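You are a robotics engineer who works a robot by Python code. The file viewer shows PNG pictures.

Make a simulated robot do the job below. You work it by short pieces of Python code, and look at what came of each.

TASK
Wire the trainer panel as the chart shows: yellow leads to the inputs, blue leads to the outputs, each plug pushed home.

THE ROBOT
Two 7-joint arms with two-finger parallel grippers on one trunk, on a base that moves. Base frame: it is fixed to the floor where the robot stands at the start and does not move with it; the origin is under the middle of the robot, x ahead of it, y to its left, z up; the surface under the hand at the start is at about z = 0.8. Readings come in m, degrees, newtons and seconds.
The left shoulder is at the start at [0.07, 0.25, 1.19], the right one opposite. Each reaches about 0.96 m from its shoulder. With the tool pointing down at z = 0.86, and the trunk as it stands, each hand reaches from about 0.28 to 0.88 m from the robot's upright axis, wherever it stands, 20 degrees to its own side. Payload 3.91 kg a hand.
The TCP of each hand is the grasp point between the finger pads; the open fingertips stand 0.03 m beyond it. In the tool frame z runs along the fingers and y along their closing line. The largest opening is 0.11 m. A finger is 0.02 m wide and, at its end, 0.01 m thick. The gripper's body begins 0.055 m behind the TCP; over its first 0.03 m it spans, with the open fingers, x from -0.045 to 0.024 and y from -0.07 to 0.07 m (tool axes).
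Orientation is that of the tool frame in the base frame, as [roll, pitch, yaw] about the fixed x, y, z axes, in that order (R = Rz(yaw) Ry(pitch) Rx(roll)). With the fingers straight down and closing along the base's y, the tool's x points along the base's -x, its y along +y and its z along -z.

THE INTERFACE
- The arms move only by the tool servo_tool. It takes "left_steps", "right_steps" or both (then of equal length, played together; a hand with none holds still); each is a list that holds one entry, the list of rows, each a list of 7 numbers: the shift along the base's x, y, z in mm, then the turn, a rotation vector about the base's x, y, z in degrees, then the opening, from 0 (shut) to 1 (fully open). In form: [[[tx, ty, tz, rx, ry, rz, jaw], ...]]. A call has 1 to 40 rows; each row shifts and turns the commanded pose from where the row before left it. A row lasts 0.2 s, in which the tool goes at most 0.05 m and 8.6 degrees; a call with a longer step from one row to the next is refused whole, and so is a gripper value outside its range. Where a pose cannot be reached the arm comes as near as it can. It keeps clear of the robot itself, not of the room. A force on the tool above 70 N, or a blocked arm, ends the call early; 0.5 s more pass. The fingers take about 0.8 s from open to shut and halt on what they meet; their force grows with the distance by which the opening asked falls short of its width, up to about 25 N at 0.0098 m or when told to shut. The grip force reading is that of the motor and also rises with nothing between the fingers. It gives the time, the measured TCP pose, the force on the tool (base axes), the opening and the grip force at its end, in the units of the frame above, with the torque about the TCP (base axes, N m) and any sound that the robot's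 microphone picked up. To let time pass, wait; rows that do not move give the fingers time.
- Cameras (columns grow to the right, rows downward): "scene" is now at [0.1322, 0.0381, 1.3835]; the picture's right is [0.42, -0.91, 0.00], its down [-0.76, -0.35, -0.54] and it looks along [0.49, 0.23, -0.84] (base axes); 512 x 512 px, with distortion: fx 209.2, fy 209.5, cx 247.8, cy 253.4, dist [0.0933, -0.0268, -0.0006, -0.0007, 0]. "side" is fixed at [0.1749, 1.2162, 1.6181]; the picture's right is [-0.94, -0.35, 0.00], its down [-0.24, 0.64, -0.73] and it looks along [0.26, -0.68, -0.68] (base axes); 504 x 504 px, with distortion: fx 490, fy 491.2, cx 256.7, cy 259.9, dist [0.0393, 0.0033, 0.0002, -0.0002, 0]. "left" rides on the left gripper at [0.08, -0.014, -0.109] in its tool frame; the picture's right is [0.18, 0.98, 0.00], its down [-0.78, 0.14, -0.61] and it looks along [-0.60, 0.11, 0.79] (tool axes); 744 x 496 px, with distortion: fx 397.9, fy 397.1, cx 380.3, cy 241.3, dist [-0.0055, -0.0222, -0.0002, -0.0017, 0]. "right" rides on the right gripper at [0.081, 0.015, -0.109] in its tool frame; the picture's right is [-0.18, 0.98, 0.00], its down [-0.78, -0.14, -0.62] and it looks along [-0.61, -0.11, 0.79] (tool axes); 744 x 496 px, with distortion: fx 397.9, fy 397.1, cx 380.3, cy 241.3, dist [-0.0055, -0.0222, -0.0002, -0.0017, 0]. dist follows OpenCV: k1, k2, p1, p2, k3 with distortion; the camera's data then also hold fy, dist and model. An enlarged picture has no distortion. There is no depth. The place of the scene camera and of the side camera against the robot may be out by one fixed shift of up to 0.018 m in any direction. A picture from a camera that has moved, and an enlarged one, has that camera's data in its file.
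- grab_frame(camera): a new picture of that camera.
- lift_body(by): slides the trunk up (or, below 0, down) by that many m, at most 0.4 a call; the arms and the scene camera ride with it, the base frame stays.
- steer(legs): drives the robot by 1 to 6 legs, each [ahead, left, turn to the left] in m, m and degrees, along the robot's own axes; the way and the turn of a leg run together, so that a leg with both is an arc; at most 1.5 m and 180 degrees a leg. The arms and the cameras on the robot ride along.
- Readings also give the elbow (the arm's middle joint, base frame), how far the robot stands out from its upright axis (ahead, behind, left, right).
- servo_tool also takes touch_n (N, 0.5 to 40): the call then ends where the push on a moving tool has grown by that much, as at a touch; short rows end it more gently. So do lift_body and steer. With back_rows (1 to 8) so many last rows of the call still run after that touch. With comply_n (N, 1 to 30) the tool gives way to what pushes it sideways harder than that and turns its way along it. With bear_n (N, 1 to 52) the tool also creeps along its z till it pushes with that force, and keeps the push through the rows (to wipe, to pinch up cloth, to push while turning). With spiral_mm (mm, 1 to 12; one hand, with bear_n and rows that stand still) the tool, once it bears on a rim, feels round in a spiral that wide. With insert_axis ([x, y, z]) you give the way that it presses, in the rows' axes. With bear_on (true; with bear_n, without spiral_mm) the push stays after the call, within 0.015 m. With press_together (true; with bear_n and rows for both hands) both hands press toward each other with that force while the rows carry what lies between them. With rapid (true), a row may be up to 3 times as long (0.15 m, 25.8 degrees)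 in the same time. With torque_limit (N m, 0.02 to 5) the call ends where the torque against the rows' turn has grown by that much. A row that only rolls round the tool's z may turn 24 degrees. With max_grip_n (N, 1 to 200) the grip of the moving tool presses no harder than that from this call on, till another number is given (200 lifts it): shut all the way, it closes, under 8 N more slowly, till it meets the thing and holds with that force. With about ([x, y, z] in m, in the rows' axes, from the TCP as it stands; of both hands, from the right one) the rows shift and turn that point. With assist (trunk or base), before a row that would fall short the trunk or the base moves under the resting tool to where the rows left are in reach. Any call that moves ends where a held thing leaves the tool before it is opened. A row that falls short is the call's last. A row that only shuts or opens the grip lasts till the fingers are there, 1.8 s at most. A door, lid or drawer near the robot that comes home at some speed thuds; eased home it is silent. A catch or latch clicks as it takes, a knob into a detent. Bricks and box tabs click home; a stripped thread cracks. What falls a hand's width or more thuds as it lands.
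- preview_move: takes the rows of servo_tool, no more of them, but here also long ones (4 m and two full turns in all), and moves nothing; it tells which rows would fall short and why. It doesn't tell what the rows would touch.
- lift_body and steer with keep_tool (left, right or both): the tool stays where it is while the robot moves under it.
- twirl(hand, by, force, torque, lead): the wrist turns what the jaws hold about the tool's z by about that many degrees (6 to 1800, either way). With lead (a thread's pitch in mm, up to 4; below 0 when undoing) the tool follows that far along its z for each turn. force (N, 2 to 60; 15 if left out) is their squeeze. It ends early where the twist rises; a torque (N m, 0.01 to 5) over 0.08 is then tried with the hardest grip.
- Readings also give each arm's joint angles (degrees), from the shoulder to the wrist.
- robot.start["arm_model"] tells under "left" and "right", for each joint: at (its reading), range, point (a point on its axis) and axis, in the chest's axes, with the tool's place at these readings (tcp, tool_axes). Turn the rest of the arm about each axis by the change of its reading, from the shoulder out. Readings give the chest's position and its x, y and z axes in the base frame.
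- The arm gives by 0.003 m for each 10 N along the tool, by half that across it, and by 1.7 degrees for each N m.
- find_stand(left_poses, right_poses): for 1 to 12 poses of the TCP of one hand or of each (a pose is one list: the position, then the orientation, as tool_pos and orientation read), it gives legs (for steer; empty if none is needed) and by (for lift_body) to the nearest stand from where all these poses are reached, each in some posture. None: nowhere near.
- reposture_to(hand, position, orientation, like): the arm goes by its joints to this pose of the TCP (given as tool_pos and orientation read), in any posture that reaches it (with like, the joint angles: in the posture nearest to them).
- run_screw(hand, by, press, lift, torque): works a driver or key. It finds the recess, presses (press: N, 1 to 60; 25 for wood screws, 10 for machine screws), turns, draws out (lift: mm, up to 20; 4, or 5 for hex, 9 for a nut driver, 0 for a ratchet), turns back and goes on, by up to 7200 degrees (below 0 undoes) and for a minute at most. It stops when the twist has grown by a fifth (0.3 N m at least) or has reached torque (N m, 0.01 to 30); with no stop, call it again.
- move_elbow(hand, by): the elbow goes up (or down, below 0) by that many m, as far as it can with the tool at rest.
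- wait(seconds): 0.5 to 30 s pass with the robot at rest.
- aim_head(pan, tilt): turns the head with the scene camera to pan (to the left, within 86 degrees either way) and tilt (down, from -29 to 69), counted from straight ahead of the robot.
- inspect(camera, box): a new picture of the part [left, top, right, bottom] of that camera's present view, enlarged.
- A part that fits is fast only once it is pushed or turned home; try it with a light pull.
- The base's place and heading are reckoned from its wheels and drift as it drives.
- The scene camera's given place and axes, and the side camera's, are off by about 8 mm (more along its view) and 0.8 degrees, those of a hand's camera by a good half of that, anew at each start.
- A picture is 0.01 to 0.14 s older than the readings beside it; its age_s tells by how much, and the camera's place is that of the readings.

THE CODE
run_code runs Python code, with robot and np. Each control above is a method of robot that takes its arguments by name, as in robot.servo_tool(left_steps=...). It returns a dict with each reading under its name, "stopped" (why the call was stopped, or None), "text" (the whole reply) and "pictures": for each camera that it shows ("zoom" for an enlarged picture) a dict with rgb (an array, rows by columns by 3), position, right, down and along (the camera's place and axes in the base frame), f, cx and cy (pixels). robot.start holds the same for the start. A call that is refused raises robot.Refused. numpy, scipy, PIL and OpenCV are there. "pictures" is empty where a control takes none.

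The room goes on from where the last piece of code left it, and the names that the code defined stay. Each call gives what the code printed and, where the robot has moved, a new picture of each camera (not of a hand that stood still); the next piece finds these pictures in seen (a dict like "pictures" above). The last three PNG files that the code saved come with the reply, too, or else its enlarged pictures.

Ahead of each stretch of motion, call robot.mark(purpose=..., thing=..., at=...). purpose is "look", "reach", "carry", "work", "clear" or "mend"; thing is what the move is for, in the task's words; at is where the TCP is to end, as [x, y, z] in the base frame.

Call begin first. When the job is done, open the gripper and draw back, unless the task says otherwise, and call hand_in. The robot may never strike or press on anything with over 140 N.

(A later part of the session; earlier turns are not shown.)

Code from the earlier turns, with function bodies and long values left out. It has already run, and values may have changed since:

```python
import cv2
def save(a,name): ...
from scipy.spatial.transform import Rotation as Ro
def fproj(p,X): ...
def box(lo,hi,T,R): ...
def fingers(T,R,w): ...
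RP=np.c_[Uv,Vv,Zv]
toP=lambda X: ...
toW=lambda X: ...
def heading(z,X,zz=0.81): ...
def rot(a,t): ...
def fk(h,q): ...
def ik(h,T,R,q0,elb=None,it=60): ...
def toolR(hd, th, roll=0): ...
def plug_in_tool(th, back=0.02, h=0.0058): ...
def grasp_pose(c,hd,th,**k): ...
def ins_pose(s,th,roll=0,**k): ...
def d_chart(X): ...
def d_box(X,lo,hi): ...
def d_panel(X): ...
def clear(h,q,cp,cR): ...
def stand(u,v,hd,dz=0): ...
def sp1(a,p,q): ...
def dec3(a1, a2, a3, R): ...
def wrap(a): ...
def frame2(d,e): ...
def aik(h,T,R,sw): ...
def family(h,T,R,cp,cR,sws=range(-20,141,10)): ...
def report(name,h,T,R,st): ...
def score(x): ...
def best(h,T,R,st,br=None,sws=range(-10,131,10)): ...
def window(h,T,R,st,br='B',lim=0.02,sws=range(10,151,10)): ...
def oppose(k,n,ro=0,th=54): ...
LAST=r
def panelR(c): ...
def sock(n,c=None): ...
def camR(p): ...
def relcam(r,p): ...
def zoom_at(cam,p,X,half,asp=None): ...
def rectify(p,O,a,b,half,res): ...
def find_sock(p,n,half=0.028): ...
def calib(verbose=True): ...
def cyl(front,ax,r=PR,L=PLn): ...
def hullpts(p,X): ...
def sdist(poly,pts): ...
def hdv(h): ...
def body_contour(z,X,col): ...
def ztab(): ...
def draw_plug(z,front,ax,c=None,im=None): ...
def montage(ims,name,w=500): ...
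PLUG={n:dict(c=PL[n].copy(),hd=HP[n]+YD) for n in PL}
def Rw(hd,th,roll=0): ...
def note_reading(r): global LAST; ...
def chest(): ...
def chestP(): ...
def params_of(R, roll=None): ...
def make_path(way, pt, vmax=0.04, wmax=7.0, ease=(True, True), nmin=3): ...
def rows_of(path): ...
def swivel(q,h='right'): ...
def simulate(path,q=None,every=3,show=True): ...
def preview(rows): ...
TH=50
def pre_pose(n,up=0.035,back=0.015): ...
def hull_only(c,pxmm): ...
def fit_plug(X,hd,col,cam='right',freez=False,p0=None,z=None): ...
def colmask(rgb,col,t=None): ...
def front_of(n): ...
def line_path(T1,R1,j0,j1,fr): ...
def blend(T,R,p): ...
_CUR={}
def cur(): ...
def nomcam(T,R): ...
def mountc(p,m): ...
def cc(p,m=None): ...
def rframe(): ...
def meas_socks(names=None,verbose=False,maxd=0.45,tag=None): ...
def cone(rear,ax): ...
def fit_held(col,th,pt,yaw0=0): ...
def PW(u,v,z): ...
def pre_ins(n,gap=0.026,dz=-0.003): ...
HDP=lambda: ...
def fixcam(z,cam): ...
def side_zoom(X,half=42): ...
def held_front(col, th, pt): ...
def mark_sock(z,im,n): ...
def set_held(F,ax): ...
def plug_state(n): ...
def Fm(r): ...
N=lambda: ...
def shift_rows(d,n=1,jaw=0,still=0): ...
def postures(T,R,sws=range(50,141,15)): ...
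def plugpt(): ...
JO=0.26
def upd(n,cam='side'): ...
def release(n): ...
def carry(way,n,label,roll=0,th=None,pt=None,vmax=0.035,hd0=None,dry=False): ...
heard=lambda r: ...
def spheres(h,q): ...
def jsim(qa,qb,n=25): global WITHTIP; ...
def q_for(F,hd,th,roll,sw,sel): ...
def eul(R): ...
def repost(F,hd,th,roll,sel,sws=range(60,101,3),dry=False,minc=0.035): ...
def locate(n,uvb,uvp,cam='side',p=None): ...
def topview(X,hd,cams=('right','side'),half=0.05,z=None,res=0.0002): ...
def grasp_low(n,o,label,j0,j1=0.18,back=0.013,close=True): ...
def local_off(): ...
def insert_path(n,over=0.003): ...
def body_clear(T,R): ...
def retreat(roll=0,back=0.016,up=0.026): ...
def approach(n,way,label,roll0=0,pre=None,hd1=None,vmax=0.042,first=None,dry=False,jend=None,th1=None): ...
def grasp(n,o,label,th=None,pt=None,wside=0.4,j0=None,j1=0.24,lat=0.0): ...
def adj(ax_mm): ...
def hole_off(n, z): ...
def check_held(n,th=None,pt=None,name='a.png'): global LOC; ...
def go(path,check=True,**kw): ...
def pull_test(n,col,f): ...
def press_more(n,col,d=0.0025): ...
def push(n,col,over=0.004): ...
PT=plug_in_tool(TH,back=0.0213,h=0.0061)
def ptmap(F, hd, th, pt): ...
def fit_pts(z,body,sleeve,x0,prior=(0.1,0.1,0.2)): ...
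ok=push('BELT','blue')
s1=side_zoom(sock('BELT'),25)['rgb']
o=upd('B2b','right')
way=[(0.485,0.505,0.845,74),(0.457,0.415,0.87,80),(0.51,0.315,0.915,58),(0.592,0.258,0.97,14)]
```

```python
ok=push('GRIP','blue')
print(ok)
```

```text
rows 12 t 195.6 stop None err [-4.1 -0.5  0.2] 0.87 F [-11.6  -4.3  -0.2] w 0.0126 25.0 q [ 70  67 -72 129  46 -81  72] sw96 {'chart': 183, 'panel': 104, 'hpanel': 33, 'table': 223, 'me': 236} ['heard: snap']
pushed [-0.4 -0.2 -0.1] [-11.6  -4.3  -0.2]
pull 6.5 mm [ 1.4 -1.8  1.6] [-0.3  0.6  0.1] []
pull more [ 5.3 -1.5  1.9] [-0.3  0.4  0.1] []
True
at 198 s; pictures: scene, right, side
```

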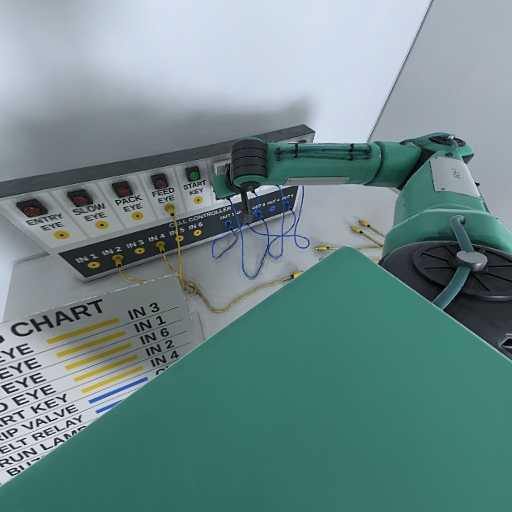

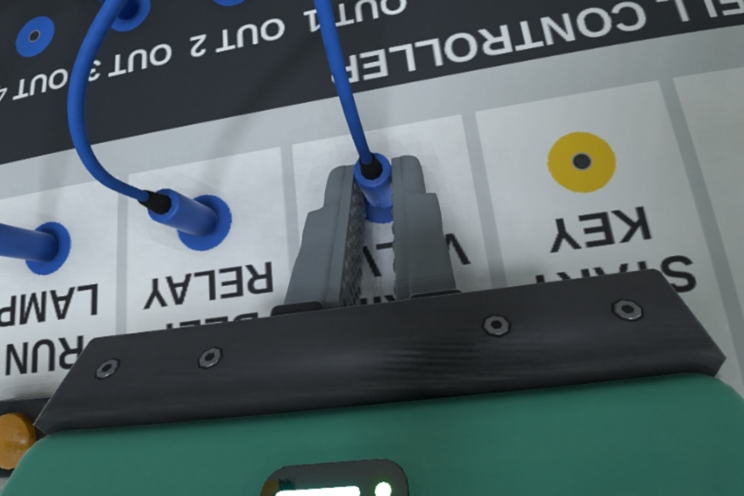

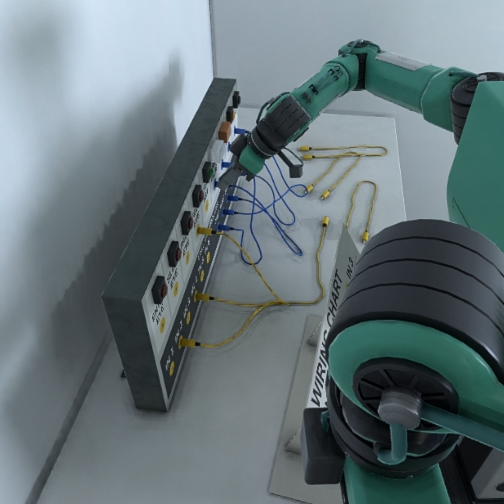

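```python
release('GRIP')
import inspect as _i
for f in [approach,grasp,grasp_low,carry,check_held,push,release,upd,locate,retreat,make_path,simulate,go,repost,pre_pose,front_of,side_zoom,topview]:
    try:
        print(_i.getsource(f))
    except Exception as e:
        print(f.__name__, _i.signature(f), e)
print({k:(np.round(toP(v['c']),3),round(v['hd'],1)) for k,v in PLUG.items()})
```

```text
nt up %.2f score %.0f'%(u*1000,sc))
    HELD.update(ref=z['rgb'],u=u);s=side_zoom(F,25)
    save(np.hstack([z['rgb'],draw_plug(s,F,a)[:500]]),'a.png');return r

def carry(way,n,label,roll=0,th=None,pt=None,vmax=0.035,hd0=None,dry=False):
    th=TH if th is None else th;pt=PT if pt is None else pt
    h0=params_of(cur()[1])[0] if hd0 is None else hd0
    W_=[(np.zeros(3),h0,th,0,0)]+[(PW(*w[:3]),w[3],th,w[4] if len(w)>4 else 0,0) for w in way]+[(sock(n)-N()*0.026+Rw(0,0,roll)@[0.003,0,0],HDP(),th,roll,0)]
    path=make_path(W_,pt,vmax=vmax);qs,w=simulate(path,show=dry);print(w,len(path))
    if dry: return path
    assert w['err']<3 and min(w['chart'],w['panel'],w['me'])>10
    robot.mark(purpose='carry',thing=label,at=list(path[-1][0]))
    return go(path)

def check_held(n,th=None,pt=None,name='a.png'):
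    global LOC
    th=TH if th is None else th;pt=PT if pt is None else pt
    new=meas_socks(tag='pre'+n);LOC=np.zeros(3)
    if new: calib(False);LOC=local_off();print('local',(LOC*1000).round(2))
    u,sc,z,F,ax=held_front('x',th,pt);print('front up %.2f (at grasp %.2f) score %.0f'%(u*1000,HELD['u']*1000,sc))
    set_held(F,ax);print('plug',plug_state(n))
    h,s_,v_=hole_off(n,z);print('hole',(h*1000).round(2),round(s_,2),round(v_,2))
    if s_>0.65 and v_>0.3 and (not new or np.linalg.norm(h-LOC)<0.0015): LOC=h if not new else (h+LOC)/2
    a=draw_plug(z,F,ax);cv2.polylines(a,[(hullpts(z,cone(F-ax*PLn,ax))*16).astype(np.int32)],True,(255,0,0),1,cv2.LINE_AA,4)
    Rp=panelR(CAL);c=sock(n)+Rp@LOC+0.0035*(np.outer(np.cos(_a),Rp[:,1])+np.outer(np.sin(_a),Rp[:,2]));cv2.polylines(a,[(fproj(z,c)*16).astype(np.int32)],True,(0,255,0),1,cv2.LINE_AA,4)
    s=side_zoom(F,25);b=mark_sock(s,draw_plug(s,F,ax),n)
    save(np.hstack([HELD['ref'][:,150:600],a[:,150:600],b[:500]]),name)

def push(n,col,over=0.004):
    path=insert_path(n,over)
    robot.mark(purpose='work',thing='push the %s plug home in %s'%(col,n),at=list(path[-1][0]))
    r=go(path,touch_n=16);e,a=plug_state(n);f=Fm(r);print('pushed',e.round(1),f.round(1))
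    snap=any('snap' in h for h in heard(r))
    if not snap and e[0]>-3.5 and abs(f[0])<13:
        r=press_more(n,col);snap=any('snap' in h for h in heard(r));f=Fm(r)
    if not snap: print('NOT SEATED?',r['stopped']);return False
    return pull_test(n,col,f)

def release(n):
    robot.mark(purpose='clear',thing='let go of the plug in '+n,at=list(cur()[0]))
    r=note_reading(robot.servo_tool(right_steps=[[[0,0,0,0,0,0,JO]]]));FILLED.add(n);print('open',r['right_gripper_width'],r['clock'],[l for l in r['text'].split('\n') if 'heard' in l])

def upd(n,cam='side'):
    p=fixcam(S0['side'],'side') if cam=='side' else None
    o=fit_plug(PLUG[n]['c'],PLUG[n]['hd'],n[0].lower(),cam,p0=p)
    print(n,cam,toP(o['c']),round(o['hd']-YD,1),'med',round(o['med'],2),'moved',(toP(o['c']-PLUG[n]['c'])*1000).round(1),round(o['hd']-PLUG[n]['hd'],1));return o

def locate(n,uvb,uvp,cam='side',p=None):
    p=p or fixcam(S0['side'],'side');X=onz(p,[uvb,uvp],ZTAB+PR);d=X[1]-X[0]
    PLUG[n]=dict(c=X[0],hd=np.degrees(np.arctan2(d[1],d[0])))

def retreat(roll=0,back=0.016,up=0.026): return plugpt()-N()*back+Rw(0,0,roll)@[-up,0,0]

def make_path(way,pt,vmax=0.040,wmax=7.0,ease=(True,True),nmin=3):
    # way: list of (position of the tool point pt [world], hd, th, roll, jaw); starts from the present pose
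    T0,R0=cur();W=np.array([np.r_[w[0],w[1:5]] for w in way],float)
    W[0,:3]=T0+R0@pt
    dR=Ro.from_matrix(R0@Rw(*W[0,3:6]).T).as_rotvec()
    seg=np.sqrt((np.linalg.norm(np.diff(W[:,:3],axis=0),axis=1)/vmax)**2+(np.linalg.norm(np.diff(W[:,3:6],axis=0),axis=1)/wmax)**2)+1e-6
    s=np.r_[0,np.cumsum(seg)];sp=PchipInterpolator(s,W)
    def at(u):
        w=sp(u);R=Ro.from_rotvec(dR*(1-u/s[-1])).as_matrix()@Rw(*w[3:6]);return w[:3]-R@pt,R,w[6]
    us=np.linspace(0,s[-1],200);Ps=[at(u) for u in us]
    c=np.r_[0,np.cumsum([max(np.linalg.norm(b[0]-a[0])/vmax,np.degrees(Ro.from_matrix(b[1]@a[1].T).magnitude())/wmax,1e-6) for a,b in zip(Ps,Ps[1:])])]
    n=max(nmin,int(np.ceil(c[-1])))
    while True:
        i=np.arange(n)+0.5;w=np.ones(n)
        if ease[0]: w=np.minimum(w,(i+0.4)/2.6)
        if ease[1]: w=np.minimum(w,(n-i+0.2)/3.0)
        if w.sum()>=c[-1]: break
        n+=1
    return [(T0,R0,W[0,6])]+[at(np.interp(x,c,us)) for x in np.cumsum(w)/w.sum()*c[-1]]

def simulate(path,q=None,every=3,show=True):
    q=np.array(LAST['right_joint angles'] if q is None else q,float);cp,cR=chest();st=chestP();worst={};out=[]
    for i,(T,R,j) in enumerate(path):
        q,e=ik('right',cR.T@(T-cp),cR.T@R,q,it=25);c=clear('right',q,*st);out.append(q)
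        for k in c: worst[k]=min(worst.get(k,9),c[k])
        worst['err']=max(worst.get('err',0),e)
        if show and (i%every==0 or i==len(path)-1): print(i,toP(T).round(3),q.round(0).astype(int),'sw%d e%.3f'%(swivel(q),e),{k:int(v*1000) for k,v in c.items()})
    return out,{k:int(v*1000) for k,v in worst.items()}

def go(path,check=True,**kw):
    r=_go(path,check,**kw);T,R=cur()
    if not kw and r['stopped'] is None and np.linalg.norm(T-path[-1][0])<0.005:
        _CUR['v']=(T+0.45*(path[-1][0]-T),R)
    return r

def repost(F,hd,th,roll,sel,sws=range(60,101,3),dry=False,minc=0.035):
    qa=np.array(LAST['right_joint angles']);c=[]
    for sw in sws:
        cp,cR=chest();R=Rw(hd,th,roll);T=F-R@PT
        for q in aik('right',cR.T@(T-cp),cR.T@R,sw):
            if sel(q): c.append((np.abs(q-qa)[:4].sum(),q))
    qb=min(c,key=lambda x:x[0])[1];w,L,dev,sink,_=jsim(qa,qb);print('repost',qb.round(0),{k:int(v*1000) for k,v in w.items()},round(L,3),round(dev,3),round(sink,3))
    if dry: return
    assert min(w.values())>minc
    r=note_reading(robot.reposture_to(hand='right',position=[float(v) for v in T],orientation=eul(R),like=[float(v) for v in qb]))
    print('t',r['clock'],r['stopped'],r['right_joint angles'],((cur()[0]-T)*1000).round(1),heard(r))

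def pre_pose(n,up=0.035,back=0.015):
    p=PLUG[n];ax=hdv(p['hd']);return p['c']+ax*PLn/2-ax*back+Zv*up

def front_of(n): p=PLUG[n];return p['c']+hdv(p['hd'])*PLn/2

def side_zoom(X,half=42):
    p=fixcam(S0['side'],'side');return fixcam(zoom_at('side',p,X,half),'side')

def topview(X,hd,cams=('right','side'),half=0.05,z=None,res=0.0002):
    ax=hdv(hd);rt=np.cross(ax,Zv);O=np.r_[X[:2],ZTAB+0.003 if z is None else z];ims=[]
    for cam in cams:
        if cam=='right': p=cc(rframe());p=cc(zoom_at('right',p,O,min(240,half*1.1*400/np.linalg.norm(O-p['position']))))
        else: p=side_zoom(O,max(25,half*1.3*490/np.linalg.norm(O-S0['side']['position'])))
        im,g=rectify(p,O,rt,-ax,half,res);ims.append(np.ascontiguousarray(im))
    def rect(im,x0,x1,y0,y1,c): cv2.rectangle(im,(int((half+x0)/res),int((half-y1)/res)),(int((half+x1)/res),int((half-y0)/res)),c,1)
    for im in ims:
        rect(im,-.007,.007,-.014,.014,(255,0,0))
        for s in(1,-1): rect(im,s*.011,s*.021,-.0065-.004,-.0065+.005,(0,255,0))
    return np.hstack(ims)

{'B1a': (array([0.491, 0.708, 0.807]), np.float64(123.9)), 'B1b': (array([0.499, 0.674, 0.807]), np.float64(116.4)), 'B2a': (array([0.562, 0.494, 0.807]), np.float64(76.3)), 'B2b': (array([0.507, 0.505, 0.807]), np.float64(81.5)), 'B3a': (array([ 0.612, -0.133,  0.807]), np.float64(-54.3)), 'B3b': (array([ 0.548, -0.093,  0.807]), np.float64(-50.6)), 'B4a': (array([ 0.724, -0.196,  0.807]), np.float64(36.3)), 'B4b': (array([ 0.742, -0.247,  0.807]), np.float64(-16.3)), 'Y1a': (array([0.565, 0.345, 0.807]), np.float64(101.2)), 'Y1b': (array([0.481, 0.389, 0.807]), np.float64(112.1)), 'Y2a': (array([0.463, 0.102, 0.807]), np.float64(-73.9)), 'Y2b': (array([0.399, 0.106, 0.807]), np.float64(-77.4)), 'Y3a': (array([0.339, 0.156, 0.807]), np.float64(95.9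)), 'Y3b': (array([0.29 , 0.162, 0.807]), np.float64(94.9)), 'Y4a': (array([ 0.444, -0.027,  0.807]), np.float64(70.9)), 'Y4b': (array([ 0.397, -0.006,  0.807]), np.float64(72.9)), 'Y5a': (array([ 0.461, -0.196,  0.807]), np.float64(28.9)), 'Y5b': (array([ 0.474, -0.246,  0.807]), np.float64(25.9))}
at 199 s; pictures: scene, right, side
```

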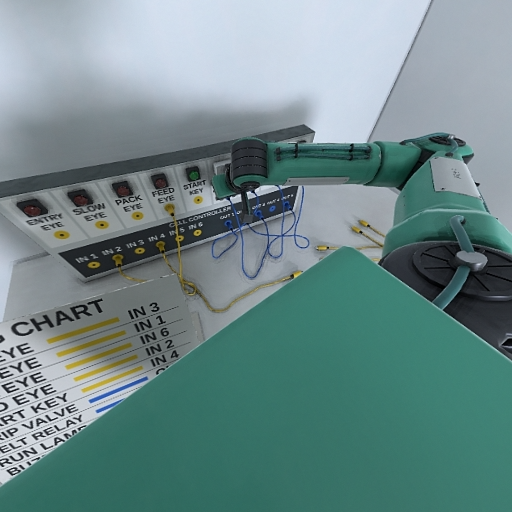

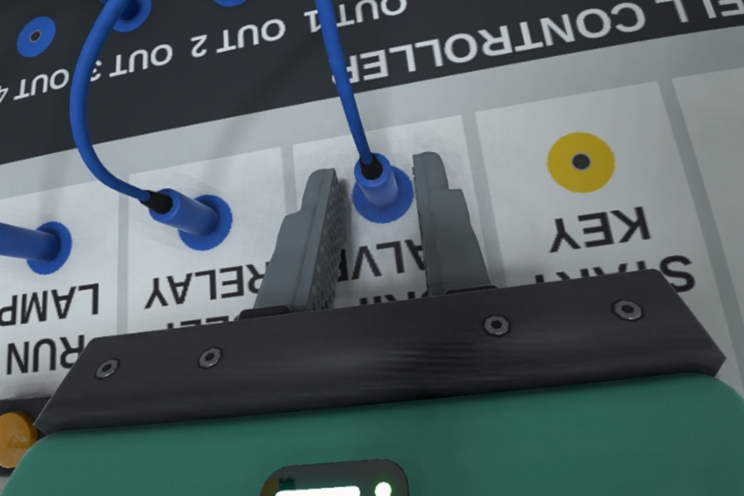

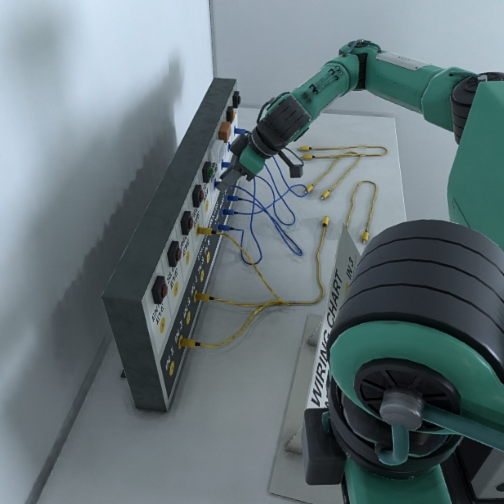

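```python
z=robot.inspect(camera='side',box=[275,125,405,255])['pictures']['zoom']
save(z['rgb'],'a.png')
z=robot.inspect(camera='side',box=[150,190,350,390])['pictures']['zoom']
save(z['rgb'],'b.png')
```

```text
at 199 s; pictures: a.png, b.png
```

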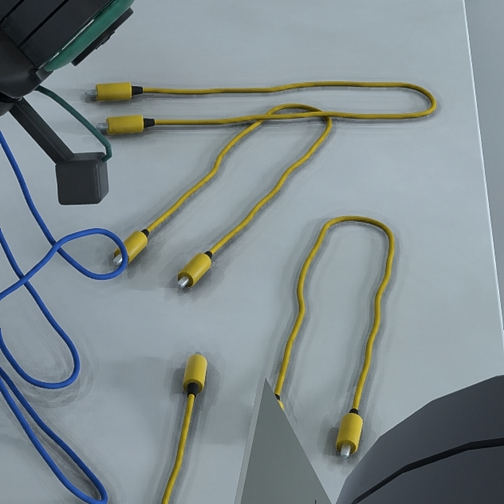

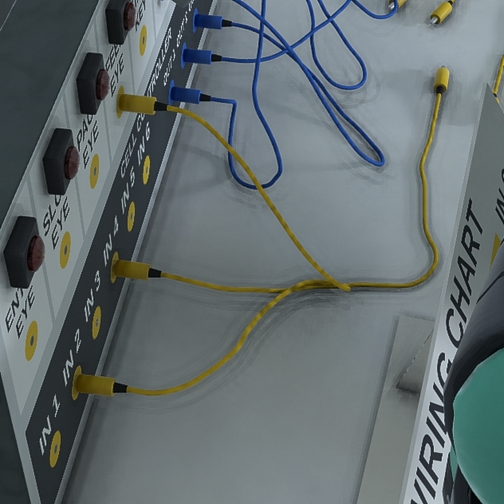

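```python
print(PT,TH,LAST['right_joint angles'],chestP())
print([ (j['range']) for j in robot.start['arm_model']['right']['joints']] if 'joints' in robot.start['arm_model']['right'] else robot.start['arm_model']['right'])
```

```text
[-0.0102  0.      0.039 ] 50 [69.4, 67.9, -72.3, 129.9, 44.9, -80.3, 72.9] (array([0.0156, 0.4756, 1.1878]), array([[ 0.9853, -0.171 ,  0.0024],
       [ 0.171 ,  0.9853,  0.0006],
       [-0.0025, -0.0002,  1.    ]]))
{'at': [107.69, 10.3, -67.6, 87.44, -72.09, 115.17, -95.37], 'range': [[-66.0, 170.0], [-23.0, 147.0], [-147.0, 147.0], [2.0, 144.0], [-164.0, 164.0], [-115.0, 115.0], [-172.0, 172.0]], 'point': [[0.0661, -0.1764, 0.0003], [0.0661, -0.252, 0.0001], [0.1785, -0.2735, 0.0363], [0.4415, -0.3055, 0.1291], [0.4699, -0.2033, 0.1855], [0.4906, 0.0231, 0.2932], [0.4909, 0.0232, 0.2382]], 'axis': [[0.0, -1.0, -0.0017], [0.307, 0.0016, -0.9517], [0.9364, -0.1793, 0.3017], [-0.3486, -0.3764, 0.8583], [0.0821, 0.9, 0.428], [-0.9956, 0.0933, -0.0052], [0.0055, 0.0025, -1.0]], 'slides': [False, False, False, False, False, False, False], 'tcp': [0.4916, 0.0236, 0.1032], 'tool_axes': [[-1.0, -0.0003, -0.0055], [-0.0003, 1.0, 0.0025], [0.0055, 0.0025, -1.0]]}
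at 199 s; pictures: none, as the robot has not moved
```

```python
def pose_for(u,v,z,hd,th=50,roll=0):
    R=Rw(hd,th,roll);return PW(u,v,z)-R@PT,R
def best(u,v,z,hd,th=50,roll=0,dst=(0,0,0),sws=range(30,151,5)):
    T,R=pose_for(u,v,z,hd,th,roll);cp,cR=chest();st=chestP();d=np.array(dst,float)
    cp=cp+RP@d;st=(st[0]+d,st[1]);res={'+':[], '-':[]}
    for sw in sws:
        for q in aik('right',cR.T@(T-cp),cR.T@R,sw):
            c=clear('right',q,*st);m=min(c['chart'],c['panel'],c['me'])
            if m>0.02: res['+' if q[5]<0 else '-'].append((sw,q.round(0).astype(int).tolist(),int(m*1000)))
    s=''
    for k,v in res.items():
        if v: s+=' %s sw%d..%d mid %s |'%(k,v[0][0],v[-1][0],v[len(v)//2][1:])
    return s or 'none'
for nm,a in dict(Y3b_tr=(0.355,0.25,0.807,-122),Y3b_tr2=(0.34,0.24,0.807,-135),Y4_IN3=(0.43,0.09,0.807,-110),Y4_IN1=(0.44,0.21,0.807,-102),Y5_IN6=(0.46,-0.11,0.807,-100),Y2b=(0.39,0.10,0.807,-88),Y3b_IN3=(0.30,0.16,0.807,-150),Y3a=(0.339,0.17,0.807,84),Y4a=(0.45,-0.015,0.807,59),Y4b=(0.40,0.005,0.807,61),Y5a=(0.475,-0.19,0.807,17)).items():
    for dst in [(0,0,0),(0,0,0.12),(0,-0.15,0)]:
        print(nm,dst,best(*a,dst=dst))
for n,roll in dict(IN1=45,IN3=28,IN6=10,ENTRY=52,SLOW=50,PACK=25,START=0).items():
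    p=toP(sock(n))
    for dst in [(0,0,0),(0,0,0.12)]:
        print(n,dst,best(p[0]-0.02,p[1],p[2],0,50,roll,dst=dst))
```

```text
Y3b_tr (0, 0, 0)  + sw50..95 mid ([83, 39, -120, 123, 91, -96, -142], 70) | - sw50..95 mid ([83, 39, -120, 123, -89, 96, 38], 70) |
Y3b_tr (0, 0, 0.12)  + sw50..105 mid ([66, 37, -116, 109, 78, -95, -147], 70) | - sw50..105 mid ([66, 37, -116, 109, -102, 95, 33], 70) |
Y3b_tr (0, -0.15, 0)  + sw35..100 mid ([88, 14, -122, 109, 107, -88, -137], 60) | - sw35..100 mid ([88, 14, -122, 109, -73, 88, 43], 60) |
Y3b_tr2 (0, 0, 0)  + sw50..95 mid ([83, 45, -119, 123, 95, -93, -136], 98) | - sw50..95 mid ([83, 45, -119, 123, -85, 93, 44], 98) |
Y3b_tr2 (0, 0, 0.12)  + sw50..105 mid ([64, 42, -113, 110, 82, -92, -141], 98) | - sw50..105 mid ([64, 42, -113, 110, -98, 92, 39], 98) |
Y3b_tr2 (0, -0.15, 0)  + sw40..105 mid ([85, 21, -118, 111, 107, -88, -128], 54) | - sw40..105 mid ([85, 21, -118, 111, -73, 88, 52], 54) |
Y4_IN3 (0, 0, 0)  + sw30..55 mid ([103, 52, -145, 121, 79, -88, -171], 104) | - sw30..85 mid ([87, 61, -123, 121, -108, 101, 5], 107) |
Y4_IN3 (0, 0, 0.12)  + sw50..100 mid ([77, 51, -130, 108, 67, -87, -172], 103) | - sw50..100 mid ([59, 57, -106, 108, -121, 98, 2], 107) |
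Y4_IN3 (0, -0.15, 0)  + sw45..85 mid ([92, 34, -128, 116, 90, -93, -159], 81) | - sw45..85 mid ([92, 34, -128, 116, -90, 93, 21], 81) |
Y4_IN1 (0, 0, 0)  + sw50..85 mid ([88, 41, -124, 119, 80, -99, -166], 95) | - sw50..85 mid ([88, 41, -124, 119, -100, 99, 14], 95) |
Y4_IN1 (0, 0, 0.12)  + sw50..80 mid ([77, 34, -129, 106, 73, -89, -166], 93) | - sw50..100 mid ([69, 38, -118, 106, -113, 97, 11], 105) |
Y4_IN1 (0, -0.15, 0)  + sw35..90 mid ([91, 16, -125, 107, 96, -93, -159], 65) | - sw35..90 mid ([91, 16, -125, 107, -84, 93, 21], 65) |
Y5_IN6 (0, 0, 0)  + sw30..110 mid ([67, 86, -101, 113, 50, -93, 147], 104) | - sw30..110 mid ([67, 86, -101, 113, -130, 93, -33], 104) |
Y5_IN6 (0, 0, 0.12)  + sw45..150 mid ([-10, 58, -15, 100, 21, -99, 129], 104) | - sw45..150 mid ([7, 71, -43, 100, -145, 92, -37], 104) |
Y5_IN6 (0, -0.15, 0)  + sw65..90 mid ([64, 70, -96, 120, 56, -108, 165], 104) | - sw30..90 mid ([86, 68, -122, 120, -119, 100, -10], 104) |
Y2b (0, 0, 0)  + sw85..85 mid ([55, 66, -95, 135, 48, -115, 171], 150) | - sw60..85 mid ([76, 64, -118, 135, -127, 107, -2], 150) |
Y2b (0, 0, 0.12)  + sw50..150 mid ([24, 59, -73, 120, 28, -111, 162], 150) | - sw50..150 mid ([48, 59, -102, 120, -142, 103, -6], 150) |
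Y2b (0, -0.15, 0)  + sw45..85 mid ([91, 28, -132, 128, 79, -95, -159], 83) | - sw45..85 mid ([91, 28, -132, 128, -101, 95, 21], 83) |
Y3b_IN3 (0, 0, 0)  + sw30..95 mid ([77, 65, -115, 128, 91, -94, -135], 153) | - sw30..95 mid ([77, 65, -115, 128, -89, 94, 45], 153) |
Y3b_IN3 (0, 0, 0.12)  + sw50..105 mid ([49, 60, -97, 114, 77, -92, -140], 153) | - sw50..105 mid ([49, 60, -97, 114, -103, 92, 40], 153) |
Y3b_IN3 (0, -0.15, 0)  + sw45..110 mid ([79, 40, -114, 123, 101, -87, -119], 103) | - sw45..110 mid ([79, 40, -114, 123, -79, 87, 61], 103) |
Y3a (0, 0, 0)  + sw35..145 mid ([122, 130, -146, 130, 93, -66, -72], 209) | - sw30..145 mid ([-58, 50, 34, 130, -87, 66, 108], 209) |
Y3a (0, 0, 0.12)  + sw40..150 mid ([-47, 46, 15, 116, 86, -60, -82], 196) | - sw40..150 mid ([-47, 46, 15, 116, -94, 60, 98], 196) |
Y3a (0, -0.15, 0)  + sw30..150 mid ([-33, 61, -4, 141, 67, -53, -38], 166) | - sw30..150 mid ([-33, 61, -4, 141, -113, 53, 142], 166) |
Y4a (0, 0, 0)  + sw45..150 mid ([-47, 49, 44, 105, 99, -71, -71], 207) | - sw30..150 mid ([-52, 51, 44, 105, -78, 67, 109], 213) |
Y4a (0, 0, 0.12)  + sw55..150 mid ([-35, 41, 31, 93, 91, -69, -82], 186) | - sw30..150 mid ([-40, 48, 27, 93, -82, 62, 98], 202) |
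Y4a (0, -0.15, 0)  + sw35..150 mid ([-56, 60, 32, 124, 89, -46, -47], 231) | - sw30..150 mid ([119, 116, -146, 124, -89, 42, 133], 237) |
Y4b (0, 0, 0)  + sw45..150 mid ([124, 135, -132, 112, 100, -69, -73], 198) | - sw30..150 mid ([-56, 45, 48, 112, -80, 69, 107], 198) |
Y4b (0, 0, 0.12)  + sw65..150 mid ([-41, 36, 35, 99, 89, -72, -84], 170) | - sw30..150 mid ([-43, 39, 34, 99, -88, 68, 96], 178) |
Y4b (0, -0.15, 0)  + sw30..150 mid ([-57, 51, 33, 130, 84, -52, -49], 210) | - sw30..150 mid ([119, 126, -146, 130, -94, 48, 131], 219) |
Y5a (0, 0, 0)  + sw30..150 mid ([-51, 47, 53, 95, 91, -55, -46], 202) | - sw30..150 mid ([125, 131, -128, 95, -86, 52, 134], 208) |
Y5a (0, 0, 0.12)  + sw30..150 mid ([140, 136, -142, 82, 91, -48, -58], 193) | - sw30..150 mid ([140, 136, -142, 82, -89, 48, 122], 193) |
Y5a (0, -0.15, 0)  + sw30..150 mid ([-56, 45, 44, 118, 72, -46, -18], 197) | - sw30..150 mid ([-52, 42, 44, 118, -109, 50, 160], 189) |
IN1 (0, 0, 0)  + sw35..150 mid ([65, 21, -94, 105, 10, -57, 132], 73) |
IN1 (0, 0, 0.12)  + sw45..150 mid ([53, 19, -94, 92, -3, -48, 135], 58) |
IN3 (0, 0, 0)  + sw40..150 mid ([69, 34, -95, 115, 21, -66, 117], 64) | - sw40..120 mid ([83, 31, -111, 115, -158, 62, -50], 64) |
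IN3 (0, 0, 0.12)  + sw45..150 mid ([55, 31, -94, 104, 7, -58, 117], 62) |
IN6 (0, 0, 0)  + sw50..150 mid ([55, 53, -77, 125, 25, -75, 89], 106) | - sw50..135 mid ([62, 54, -85, 125, -154, 73, -87], 106) |
IN6 (0, 0, 0.12)  + sw50..150 mid ([43, 49, -79, 114, 12, -64, 92], 106) |
ENTRY (0, 0, 0)  + sw30..150 mid ([73, 24, -87, 112, 19, -60, 133], 45) | - sw60..125 mid ([78, 24, -92, 112, -161, 59, -43], 45) |
ENTRY (0, 0, 0.12)  + sw35..140 mid ([68, 22, -99, 105, 4, -52, 145], 45) |
SLOW (0, 0, 0)  + sw35..150 mid ([71, 36, -84, 120, 22, -59, 127], 52) | - sw70..150 mid ([61, 34, -73, 120, -158, 62, -62], 52) |
SLOW (0, 0, 0.12)  + sw40..150 mid ([56, 34, -85, 113, 6, -51, 128], 52) |
PACK (0, 0, 0)  + sw35..150 mid ([80, 40, -87, 124, 38, -75, 108], 54) | - sw35..150 mid ([80, 40, -87, 124, -142, 75, -72], 54) |
PACK (0, 0, 0.12)  + sw40..150 mid ([68, 39, -93, 118, 23, -67, 112], 54) | - sw40..125 mid ([79, 37, -105, 118, -156, 64, -59], 54) |
START (0, 0, 0)  + sw45..150 mid ([86, 55, -91, 130, 45, -85, 87], 105) | - sw45..145 mid ([93, 55, -100, 130, -133, 82, -90], 105) |
START (0, 0, 0.12)  + sw50..150 mid ([56, 53, -77, 125, 26, -83, 83], 105) | - sw50..125 mid ([70, 54, -94, 125, -152, 79, -89], 105) |
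at 199 s; pictures: none, as the robot has not moved
```

```python
def tablemap(u0=0.22,u1=0.66,v0=-0.32,v1=0.72,res=0.001,z=0.803,cam='side',boxes=None):
    us=np.arange(u1,u0,-res);vs=np.arange(v1,v0,-res);U,V=np.meshgrid(us,vs,indexing='ij')
    O=PW(0,0,0);X=O+np.stack([U,V,np.full_like(U,z)],-1).reshape(-1,3)@RP.T
    out=np.zeros((*U.shape,3),np.uint8)
    for b in boxes or [[150,120,410,380],[180,230,340,390],[230,170,360,300],[275,125,405,255]]:
        p=robot.inspect(camera=cam,box=b)['pictures']['zoom'];p=fixcam(p,cam)
        q=fproj(p,X).reshape(*U.shape,2).astype(np.float32);h,w=p['rgb'].shape[:2]
        m=(q[...,0]>1)&(q[...,0]<w-2)&(q[...,1]>1)&(q[...,1]<h-2)
        im=cv2.remap(p['rgb'],q[...,0],q[...,1],cv2.INTER_LINEAR);out[m]=im[m]
    for u in np.arange(0.25,u1,0.05):
        y=int((u1-u)/res);cv2.line(out,(0,y),(8,y),(255,0,0),1);cv2.putText(out,'%.2f'%u,(10,y+4),0,0.4,(255,0,0),1)
        for v in np.arange(-0.3,v1,0.1): cv2.circle(out,(int((v1-v)/res),y),1,(255,0,0),-1)
    for v in np.arange(-0.3,v1,0.1):
        x=int((v1-v)/res);cv2.putText(out,'%.1f'%v,(x-10,out.shape[0]-4),0,0.4,(255,0,0),1)
    return out
print(PW(0,0,0),PW(1,0,0),RP)
m=tablemap();save(m,'a.png')
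z=robot.inspect(camera='scene',box=[200,180,400,330])['pictures']['zoom'];save(z['rgb'],'b.png')
```

```text
[0. 0. 0.] [0.9784 0.2066 0.    ] [[ 0.9784 -0.2066  0.    ]
 [ 0.2066  0.9784  0.    ]
 [ 0.      0.      1.    ]]
at 199 s; pictures: a.png, b.png
```

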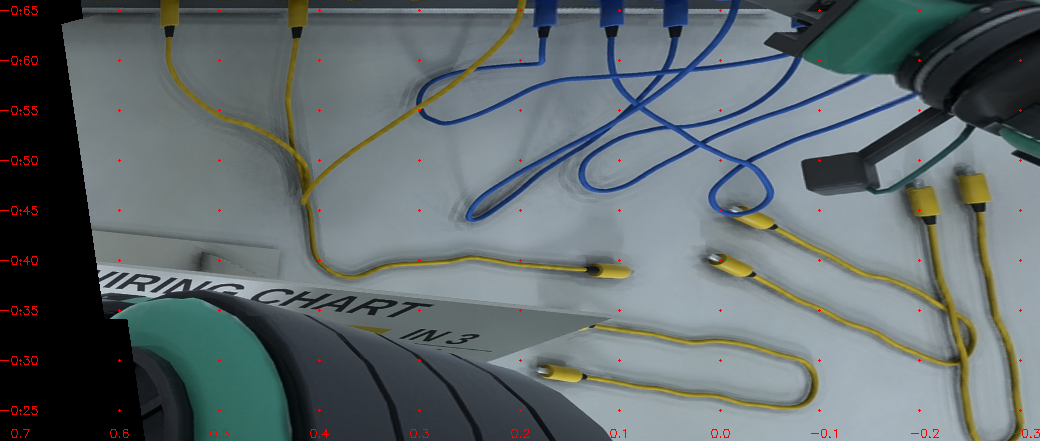

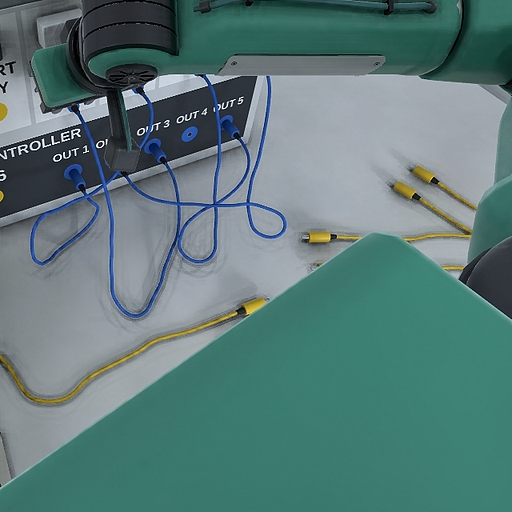

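```python
print(params_of(cur()[1]),toP(plugpt()))
p=approach('Y3a',[(0.54,0.235,1.02,12),(0.42,0.17,0.96,52)],'yellow plug for IN 1',roll0=params_of(cur()[1])[2],dry=True)
```

```text
(np.float64(-0.2717114853843024), np.float64(49.76578399766172)) [0.6463 0.2454 0.9851]
Traceback (most recent call last):
  File "code88", line 2, in <module>
    p=approach('Y3a',[(0.54,0.235,1.02,12),(0.42,0.17,0.96,52)],'yellow plug for IN 1',roll0=params_of(cur()[1])[2],dry=True)
                                                                                             ~~~~~~~~~~~~~~~~~~~^^^
IndexError: tuple index out of range
at 199 s; pictures: none, as the robot has not moved
```

```python
def roll_now():
    R=cur()[1];rs=np.arange(-70,70,0.5);return rs[np.argmin([Ro.from_matrix(R@Rw(0,TH,r).T).magnitude() for r in rs])]
print(roll_now())
p=approach('Y3a',[(0.54,0.235,1.02,12),(0.42,0.17,0.96,52)],'yellow plug for IN 1',roll0=roll_now(),dry=True)
```

```text
0.0
0 [0.613 0.245 1.008] [ 69  67 -72 129  45 -80  73] sw96 e0.000 {'chart': 184, 'panel': 102, 'hpanel': 32, 'table': 219, 'me': 236}
3 [0.545 0.239 1.042] [ 72  75 -70 141  51 -81  71] sw95 e0.000 {'chart': 180, 'panel': 177, 'hpanel': 100, 'table': 253, 'me': 220}
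6 [0.46  0.198 1.033] [ 68 100 -72 144  61 -54  45] sw85 e0.060 {'chart': 249, 'panel': 215, 'hpanel': 139, 'table': 243, 'me': 251}
9 [0.413 0.153 0.997] [ 60 116 -79 144  88 -31  -6] sw71 e0.020 {'chart': 285, 'panel': 248, 'hpanel': 188, 'table': 207, 'me': 239}
12 [0.37  0.13  0.942] [ 62 118 -93 139 114 -33 -58] sw65 e0.000 {'chart': 320, 'panel': 258, 'hpanel': 221, 'table': 153, 'me': 237}
15 [0.339 0.123 0.871] [  64  112 -106  132  119  -36  -84] sw59 e0.000 {'chart': 343, 'panel': 256, 'hpanel': 252, 'table': 82, 'me': 245}
16 [0.336 0.123 0.863] [  64  111 -107  132  119  -36  -86] sw59 e0.000 {'chart': 344, 'panel': 256, 'hpanel': 255, 'table': 75, 'me': 246}
{'chart': 173, 'panel': 102, 'hpanel': 32, 'table': 75, 'me': 215, 'err': 59} 17
at 199 s; pictures: none, as the robot has not moved
```

```python
for way in ([(0.57,0.215,1.025,22),(0.48,0.13,0.985,58),(0.385,0.11,0.905,80)],[(0.575,0.21,1.02,28),(0.48,0.14,0.975,68),(0.385,0.12,0.90,82)]):
    p=approach('Y3a',way,'yellow plug for IN 1',roll0=0,dry=True)
```

```text
0 [0.613 0.245 1.008] [ 69  67 -72 129  45 -80  73] sw96 e0.000 {'chart': 184, 'panel': 102, 'hpanel': 32, 'table': 219, 'me': 236}
3 [0.566 0.229 1.045] [ 72  76 -69 137  54 -76  64] sw95 e0.000 {'chart': 201, 'panel': 160, 'hpanel': 78, 'table': 256, 'me': 246}
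6 [0.523 0.183 1.046] [ 70  95 -70 139  72 -53  31] sw88 e0.000 {'chart': 247, 'panel': 185, 'hpanel': 103, 'table': 257, 'me': 257}
9 [0.481 0.12  1.022] [ 68 109 -76 133 105 -42 -24] sw80 e0.000 {'chart': 316, 'panel': 189, 'hpanel': 123, 'table': 233, 'me': 248}
12 [0.422 0.081 0.973] [ 71 114 -89 128 124 -49 -67] sw74 e0.000 {'chart': 363, 'panel': 197, 'hpanel': 161, 'table': 184, 'me': 242}
15 [0.35  0.103 0.886] [  68  113 -105  130  122  -43  -86] sw63 e0.000 {'chart': 362, 'panel': 242, 'hpanel': 235, 'table': 98, 'me': 243}
17 [0.336 0.123 0.863] [  66  111 -109  132  118  -37  -85] sw59 e0.000 {'chart': 344, 'panel': 256, 'hpanel': 255, 'table': 75, 'me': 246}
{'chart': 177, 'panel': 102, 'hpanel': 32, 'table': 75, 'me': 236, 'err': 0} 18
0 [0.613 0.245 1.008] [ 69  67 -72 129  45 -80  73] sw96 e0.000 {'chart': 184, 'panel': 102, 'hpanel': 32, 'table': 219, 'me': 236}
3 [0.572 0.229 1.041] [ 71  76 -70 136  53 -76  64] sw95 e0.000 {'chart': 202, 'panel': 153, 'hpanel': 71, 'table': 252, 'me': 247}
6 [0.544 0.193 1.043] [ 70  91 -70 136  70 -55  33] sw90 e0.000 {'chart': 245, 'panel': 166, 'hpanel': 82, 'table': 254, 'me': 257}
9 [0.51  0.149 1.03 ] [ 68 102 -73 132  98 -44 -13] sw84 e0.000 {'chart': 293, 'panel': 166, 'hpanel': 95, 'table': 240, 'me': 254}
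12 [0.46  0.106 0.993] [ 69 108 -82 127 122 -49 -57] sw78 e0.000 {'chart': 347, 'panel': 165, 'hpanel': 124, 'table': 204, 'me': 249}
15 [0.372 0.09  0.913] [ 66 114 -98 128 125 -47 -84] sw66 e0.000 {'chart': 362, 'panel': 222, 'hpanel': 208, 'table': 125, 'me': 242}
18 [0.336 0.123 0.863] [  63  111 -106  132  119  -36  -86] sw58 e0.000 {'chart': 344, 'panel': 256, 'hpanel': 255, 'table': 75, 'me': 246}
{'chart': 178, 'panel': 102, 'hpanel': 32, 'table': 75, 'me': 236, 'err': 0} 19
at 199 s; pictures: none, as the robot has not moved
```

```python
def dry_carry(q0,F0,hd0,way,n,roll,show=True,every=3,th=None):
    th=TH if th is None else th
    R0=Rw(hd0,th,0);T0=F0-R0@PT;old=_CUR['v'];_CUR['v']=(T0,R0)
    try:
        W_=[(np.zeros(3),hd0,th,0,0)]+[(PW(*w[:3]),w[3],w[5] if len(w)>5 else th,w[4] if len(w)>4 else 0,0) for w in way]+[(sock(n)-N()*0.026+Rw(0,0,roll)@[0.003,0,0],HDP(),th,roll,0)]
        path=make_path(W_,PT,vmax=0.035)
    finally: _CUR['v']=old
    qs,w=simulate(path,q=q0,show=show,every=every);print(w,len(path));return qs,path
wayA=[(0.57,0.215,1.025,22),(0.48,0.13,0.985,58),(0.385,0.11,0.905,80)]
p=approach('Y3a',wayA,'x',dry=True);qs,_=simulate(p,show=False)
wayC=[(0.355,0.19,0.865,80),(0.46,0.30,0.945,58),(0.545,0.45,0.985,32,20),(0.585,0.59,0.93,12,38)]
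qs2,pc=dry_carry(qs[-1],front_of('Y3a'),84,wayC,'IN1',45,every=2)
```

```text
0 [0.613 0.245 1.008] [ 69  67 -72 129  45 -80  73] sw96 e0.000 {'chart': 184, 'panel': 102, 'hpanel': 32, 'table': 219, 'me': 236}
3 [0.566 0.229 1.045] [ 72  76 -69 137  54 -76  64] sw95 e0.000 {'chart': 201, 'panel': 160, 'hpanel': 78, 'table': 256, 'me': 246}
6 [0.523 0.183 1.046] [ 70  95 -70 139  72 -53  31] sw88 e0.000 {'chart': 247, 'panel': 185, 'hpanel': 103, 'table': 257, 'me': 257}
9 [0.481 0.12  1.022] [ 68 109 -76 133 105 -42 -24] sw80 e0.000 {'chart': 316, 'panel': 189, 'hpanel': 123, 'table': 233, 'me': 248}
12 [0.422 0.081 0.973] [ 71 114 -89 128 124 -49 -67] sw74 e0.000 {'chart': 363, 'panel': 197, 'hpanel': 161, 'table': 184, 'me': 242}
15 [0.35  0.103 0.886] [  68  113 -105  130  122  -43  -86] sw63 e0.000 {'chart': 362, 'panel': 242, 'hpanel': 235, 'table': 98, 'me': 243}
17 [0.336 0.123 0.863] [  66  111 -109  132  118  -37  -85] sw59 e0.000 {'chart': 344, 'panel': 256, 'hpanel': 255, 'table': 75, 'me': 246}
{'chart': 177, 'panel': 102, 'hpanel': 32, 'table': 75, 'me': 236, 'err': 0} 18
0 [0.337 0.137 0.83 ] [  65  106 -113  130  116  -30  -84] sw56 e0.000 {'chart': 333, 'panel': 259, 'hpanel': 256, 'table': 42, 'me': 251}
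2 [0.343 0.147 0.865] [  65  108 -107  134  113  -33  -76] sw60 e0.000 {'chart': 320, 'panel': 253, 'hpanel': 250, 'table': 77, 'me': 249}
4 [0.369 0.182 0.917] [ 65 108 -97 141 103 -33 -52] sw68 e0.000 {'chart': 276, 'panel': 240, 'hpanel': 218, 'table': 128, 'me': 223}
6 [0.41  0.228 0.948] [ 66 100 -89 144  84 -34 -17] sw76 e0.000 {'chart': 222, 'panel': 217, 'hpanel': 181, 'table': 160, 'me': 206}
8 [0.448 0.281 0.972] [ 69  88 -85 144  65 -43  17] sw84 e0.012 {'chart': 167, 'panel': 192, 'hpanel': 143, 'table': 181, 'me': 210}
10 [0.481 0.337 0.992] [ 73  74 -82 142  60 -53  41] sw90 e0.000 {'chart': 108, 'panel': 175, 'hpanel': 122, 'table': 205, 'me': 196}
12 [0.511 0.395 1.005] [ 73  62 -79 137  58 -57  59] sw95 e0.000 {'chart': 84, 'panel': 150, 'hpanel': 99, 'table': 219, 'me': 191}
14 [0.53  0.46  1.002] [ 70  51 -78 132  50 -60  78] sw99 e0.000 {'chart': 38, 'panel': 134, 'hpanel': 87, 'table': 215, 'me': 204}
16 [0.544 0.522 0.976] [ 65  40 -77 126  37 -61  93] sw104 e0.000 {'chart': 32, 'panel': 110, 'hpanel': 83, 'table': 182, 'me': 186}
18 [0.559 0.58  0.941] [ 58  31 -77 119  24 -63 104] sw110 e0.000 {'chart': 34, 'panel': 109, 'hpanel': 79, 'table': 139, 'me': 159}
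20 [0.58  0.623 0.896] [ 52  23 -77 109  12 -62 112] sw116 e0.000 {'chart': 55, 'panel': 119, 'hpanel': 84, 'table': 90, 'me': 134}
22 [0.589 0.638 0.875] [ 50  20 -76 105   8 -61 115] sw118 e0.000 {'chart': 68, 'panel': 122, 'hpanel': 78, 'table': 67, 'me': 124}
{'chart': 25, 'panel': 105, 'hpanel': 78, 'table': 42, 'me': 124, 'err': 12} 23
at 199 s; pictures: none, as the robot has not moved
```

```python
for wayC in ([(0.36,0.185,0.865,82),(0.485,0.28,0.945,66),(0.565,0.43,0.99,44,15),(0.598,0.585,0.935,24,34)],[(0.36,0.185,0.865,82),(0.485,0.28,0.945,68),(0.56,0.43,0.985,52,12),(0.595,0.585,0.935,30,32)]):
    qs2,pc=dry_carry(qs[-1],front_of('Y3a'),84,wayC,'IN1',45,every=2)
```

```text
0 [0.337 0.137 0.83 ] [  65  106 -113  130  116  -30  -84] sw56 e0.000 {'chart': 333, 'panel': 259, 'hpanel': 256, 'table': 42, 'me': 251}
2 [0.346 0.144 0.866] [  66  108 -107  133  114  -34  -78] sw61 e0.000 {'chart': 323, 'panel': 247, 'hpanel': 246, 'table': 77, 'me': 249}
4 [0.382 0.172 0.916] [ 67 107 -97 137 110 -37 -60] sw70 e0.000 {'chart': 290, 'panel': 219, 'hpanel': 201, 'table': 128, 'me': 243}
6 [0.432 0.209 0.947] [ 68  99 -90 137 100 -38 -37] sw77 e0.000 {'chart': 249, 'panel': 182, 'hpanel': 153, 'table': 158, 'me': 242}
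8 [0.475 0.256 0.971] [ 71  89 -85 137  86 -41 -10] sw84 e0.000 {'chart': 199, 'panel': 155, 'hpanel': 114, 'table': 182, 'me': 246}
10 [0.509 0.312 0.994] [ 74  78 -82 135  77 -47  14] sw89 e0.000 {'chart': 152, 'panel': 133, 'hpanel': 85, 'table': 207, 'me': 249}
12 [0.538 0.373 1.01 ] [ 76  66 -80 131  73 -51  34] sw93 e0.000 {'chart': 123, 'panel': 113, 'hpanel': 61, 'table': 224, 'me': 234}
14 [0.552 0.44  1.008] [ 75  55 -80 127  64 -53  54] sw96 e0.000 {'chart': 92, 'panel': 101, 'hpanel': 52, 'table': 222, 'me': 216}
16 [0.564 0.504 0.985] [ 70  45 -79 122  54 -53  70] sw99 e0.000 {'chart': 61, 'panel': 84, 'hpanel': 48, 'table': 196, 'me': 197}
18 [0.574 0.563 0.952] [ 64  35 -78 117  40 -53  86] sw105 e0.000 {'chart': 71, 'panel': 83, 'hpanel': 49, 'table': 156, 'me': 174}
20 [0.582 0.61  0.912] [ 55  27 -76 111  22 -57 102] sw113 e0.000 {'chart': 63, 'panel': 98, 'hpanel': 72, 'table': 109, 'me': 146}
22 [0.588 0.635 0.88 ] [ 49  20 -74 106   9 -60 111] sw120 e0.000 {'chart': 67, 'panel': 118, 'hpanel': 77, 'table': 73, 'me': 124}
23 [0.589 0.638 0.875] [ 48  19 -74 105   7 -61 113] sw121 e0.000 {'chart': 68, 'panel': 122, 'hpanel': 78, 'table': 67, 'me': 120}
{'chart': 61, 'panel': 80, 'hpanel': 48, 'table': 42, 'me': 120, 'err': 0} 24
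0 [0.337 0.137 0.83 ] [  65  106 -113  130  116  -30  -84] sw56 e0.000 {'chart': 333, 'panel': 259, 'hpanel': 256, 'table': 42, 'me': 251}
2 [0.346 0.144 0.865] [  66  108 -107  133  114  -34  -78] sw61 e0.000 {'chart': 323, 'panel': 248, 'hpanel': 246, 'table': 77, 'me': 249}
4 [0.381 0.171 0.916] [ 67 107 -97 137 110 -38 -60] sw70 e0.000 {'chart': 291, 'panel': 219, 'hpanel': 202, 'table': 127, 'me': 243}
6 [0.431 0.207 0.946] [ 69  99 -90 137 102 -39 -39] sw77 e0.000 {'chart': 251, 'panel': 180, 'hpanel': 152, 'table': 158, 'me': 244}
8 [0.475 0.254 0.97 ] [ 71  89 -85 136  89 -42 -15] sw84 e0.000 {'chart': 204, 'panel': 151, 'hpanel': 112, 'table': 181, 'me': 248}
10 [0.508 0.31  0.991] [ 74  78 -82 134  81 -47   6] sw89 e0.000 {'chart': 156, 'panel': 128, 'hpanel': 82, 'table': 203, 'me': 249}
12 [0.535 0.371 1.006] [ 76  66 -81 130  77 -50  23] sw93 e0.000 {'chart': 125, 'panel': 106, 'hpanel': 57, 'table': 219, 'me': 234}
14 [0.551 0.438 1.004] [ 76  55 -81 126  70 -52  42] sw95 e0.000 {'chart': 111, 'panel': 91, 'hpanel': 45, 'table': 218, 'me': 217}
16 [0.563 0.502 0.983] [ 72  46 -80 121  61 -51  58] sw98 e0.000 {'chart': 73, 'panel': 73, 'hpanel': 40, 'table': 198, 'me': 199}
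18 [0.573 0.56  0.954] [ 65  37 -79 116  47 -50  77] sw103 e0.000 {'chart': 77, 'panel': 72, 'hpanel': 44, 'table': 159, 'me': 178}
20 [0.58  0.601 0.922] [ 58  29 -76 112  30 -54  94] sw111 e0.000 {'chart': 70, 'panel': 87, 'hpanel': 61, 'table': 121, 'me': 155}
22 [0.586 0.629 0.889] [ 50  22 -74 107  14 -59 106] sw119 e0.000 {'chart': 67, 'panel': 110, 'hpanel': 75, 'table': 83, 'me': 130}
24 [0.589 0.638 0.875] [ 47  19 -73 105   7 -61 111] sw122 e0.000 {'chart': 68, 'panel': 122, 'hpanel': 78, 'table': 65, 'me': 118}
{'chart': 67, 'panel': 69, 'hpanel': 40, 'table': 42, 'me': 118, 'err': 0} 25
at 199 s; pictures: none, as the robot has not moved
```

```python
def body_pts(n,roll,back=0.0):
    R=Rw(0,TH,roll);T=sock(n)-N()*back-R@PT
    g=np.array([[x,y,z] for x in np.linspace(-0.045,0.024,8) for y in np.linspace(-0.07,0.07,15) for z in np.linspace(-0.085,-0.055,4)])
    return np.array([toP(T+R@p) for p in g])
for roll in (30,38,45,52):
    B=body_pts('IN1',roll);seg=np.array([[u,0.593,0.86] for u in np.linspace(0.595,0.647,14)])
    print(roll,'IN2 plug dist',(np.linalg.norm(B[:,None]-seg[None],axis=2).min()*1000).round(0),'lowest',B[B[:,2].argmin()].round(3))
r=approach('Y3a',wayA,'yellow plug for IN 1',roll0=0)
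print(heard(r))
```

```text
30 IN2 plug dist 38.0 lowest [0.561 0.567 0.869]
38 IN2 plug dist 33.0 lowest [0.561 0.567 0.857]
45 IN2 plug dist 28.0 lowest [0.561 0.568 0.846]
52 IN2 plug dist 25.0 lowest [0.561 0.57  0.836]
{'chart': 177, 'panel': 102, 'hpanel': 32, 'table': 75, 'me': 236, 'err': 0} 18
rows 17 t 202.4 stop None err [-2.7 -0.6 -1.2] 0.67 F [ 0.5 -0.5 -0.5] w 0.0283 0.0 q [  68  112 -110  132  117  -38  -85] sw60 {'chart': 344, 'panel': 259, 'hpanel': 259, 'table': 75, 'me': 245} []
[]
at 202 s; pictures: scene, right, side
```

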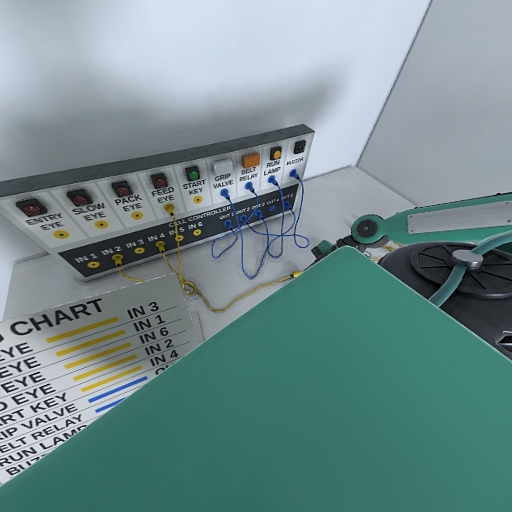

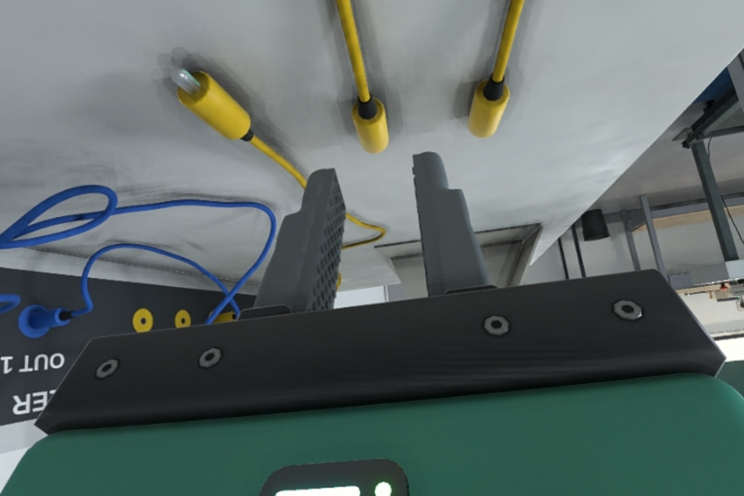

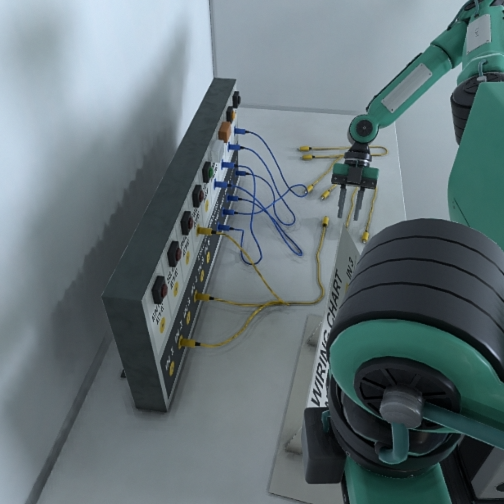

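```python
o=upd('Y3a','right')
save(topview(o['c'],o['hd'],cams=('right',)),'a.png')
```

```text
Y3a right [0.3392 0.1569 0.8069] 81.1 med 0.13 moved [-0.2  1.3  0. ] -2.9
at 202 s; pictures: a.png
```

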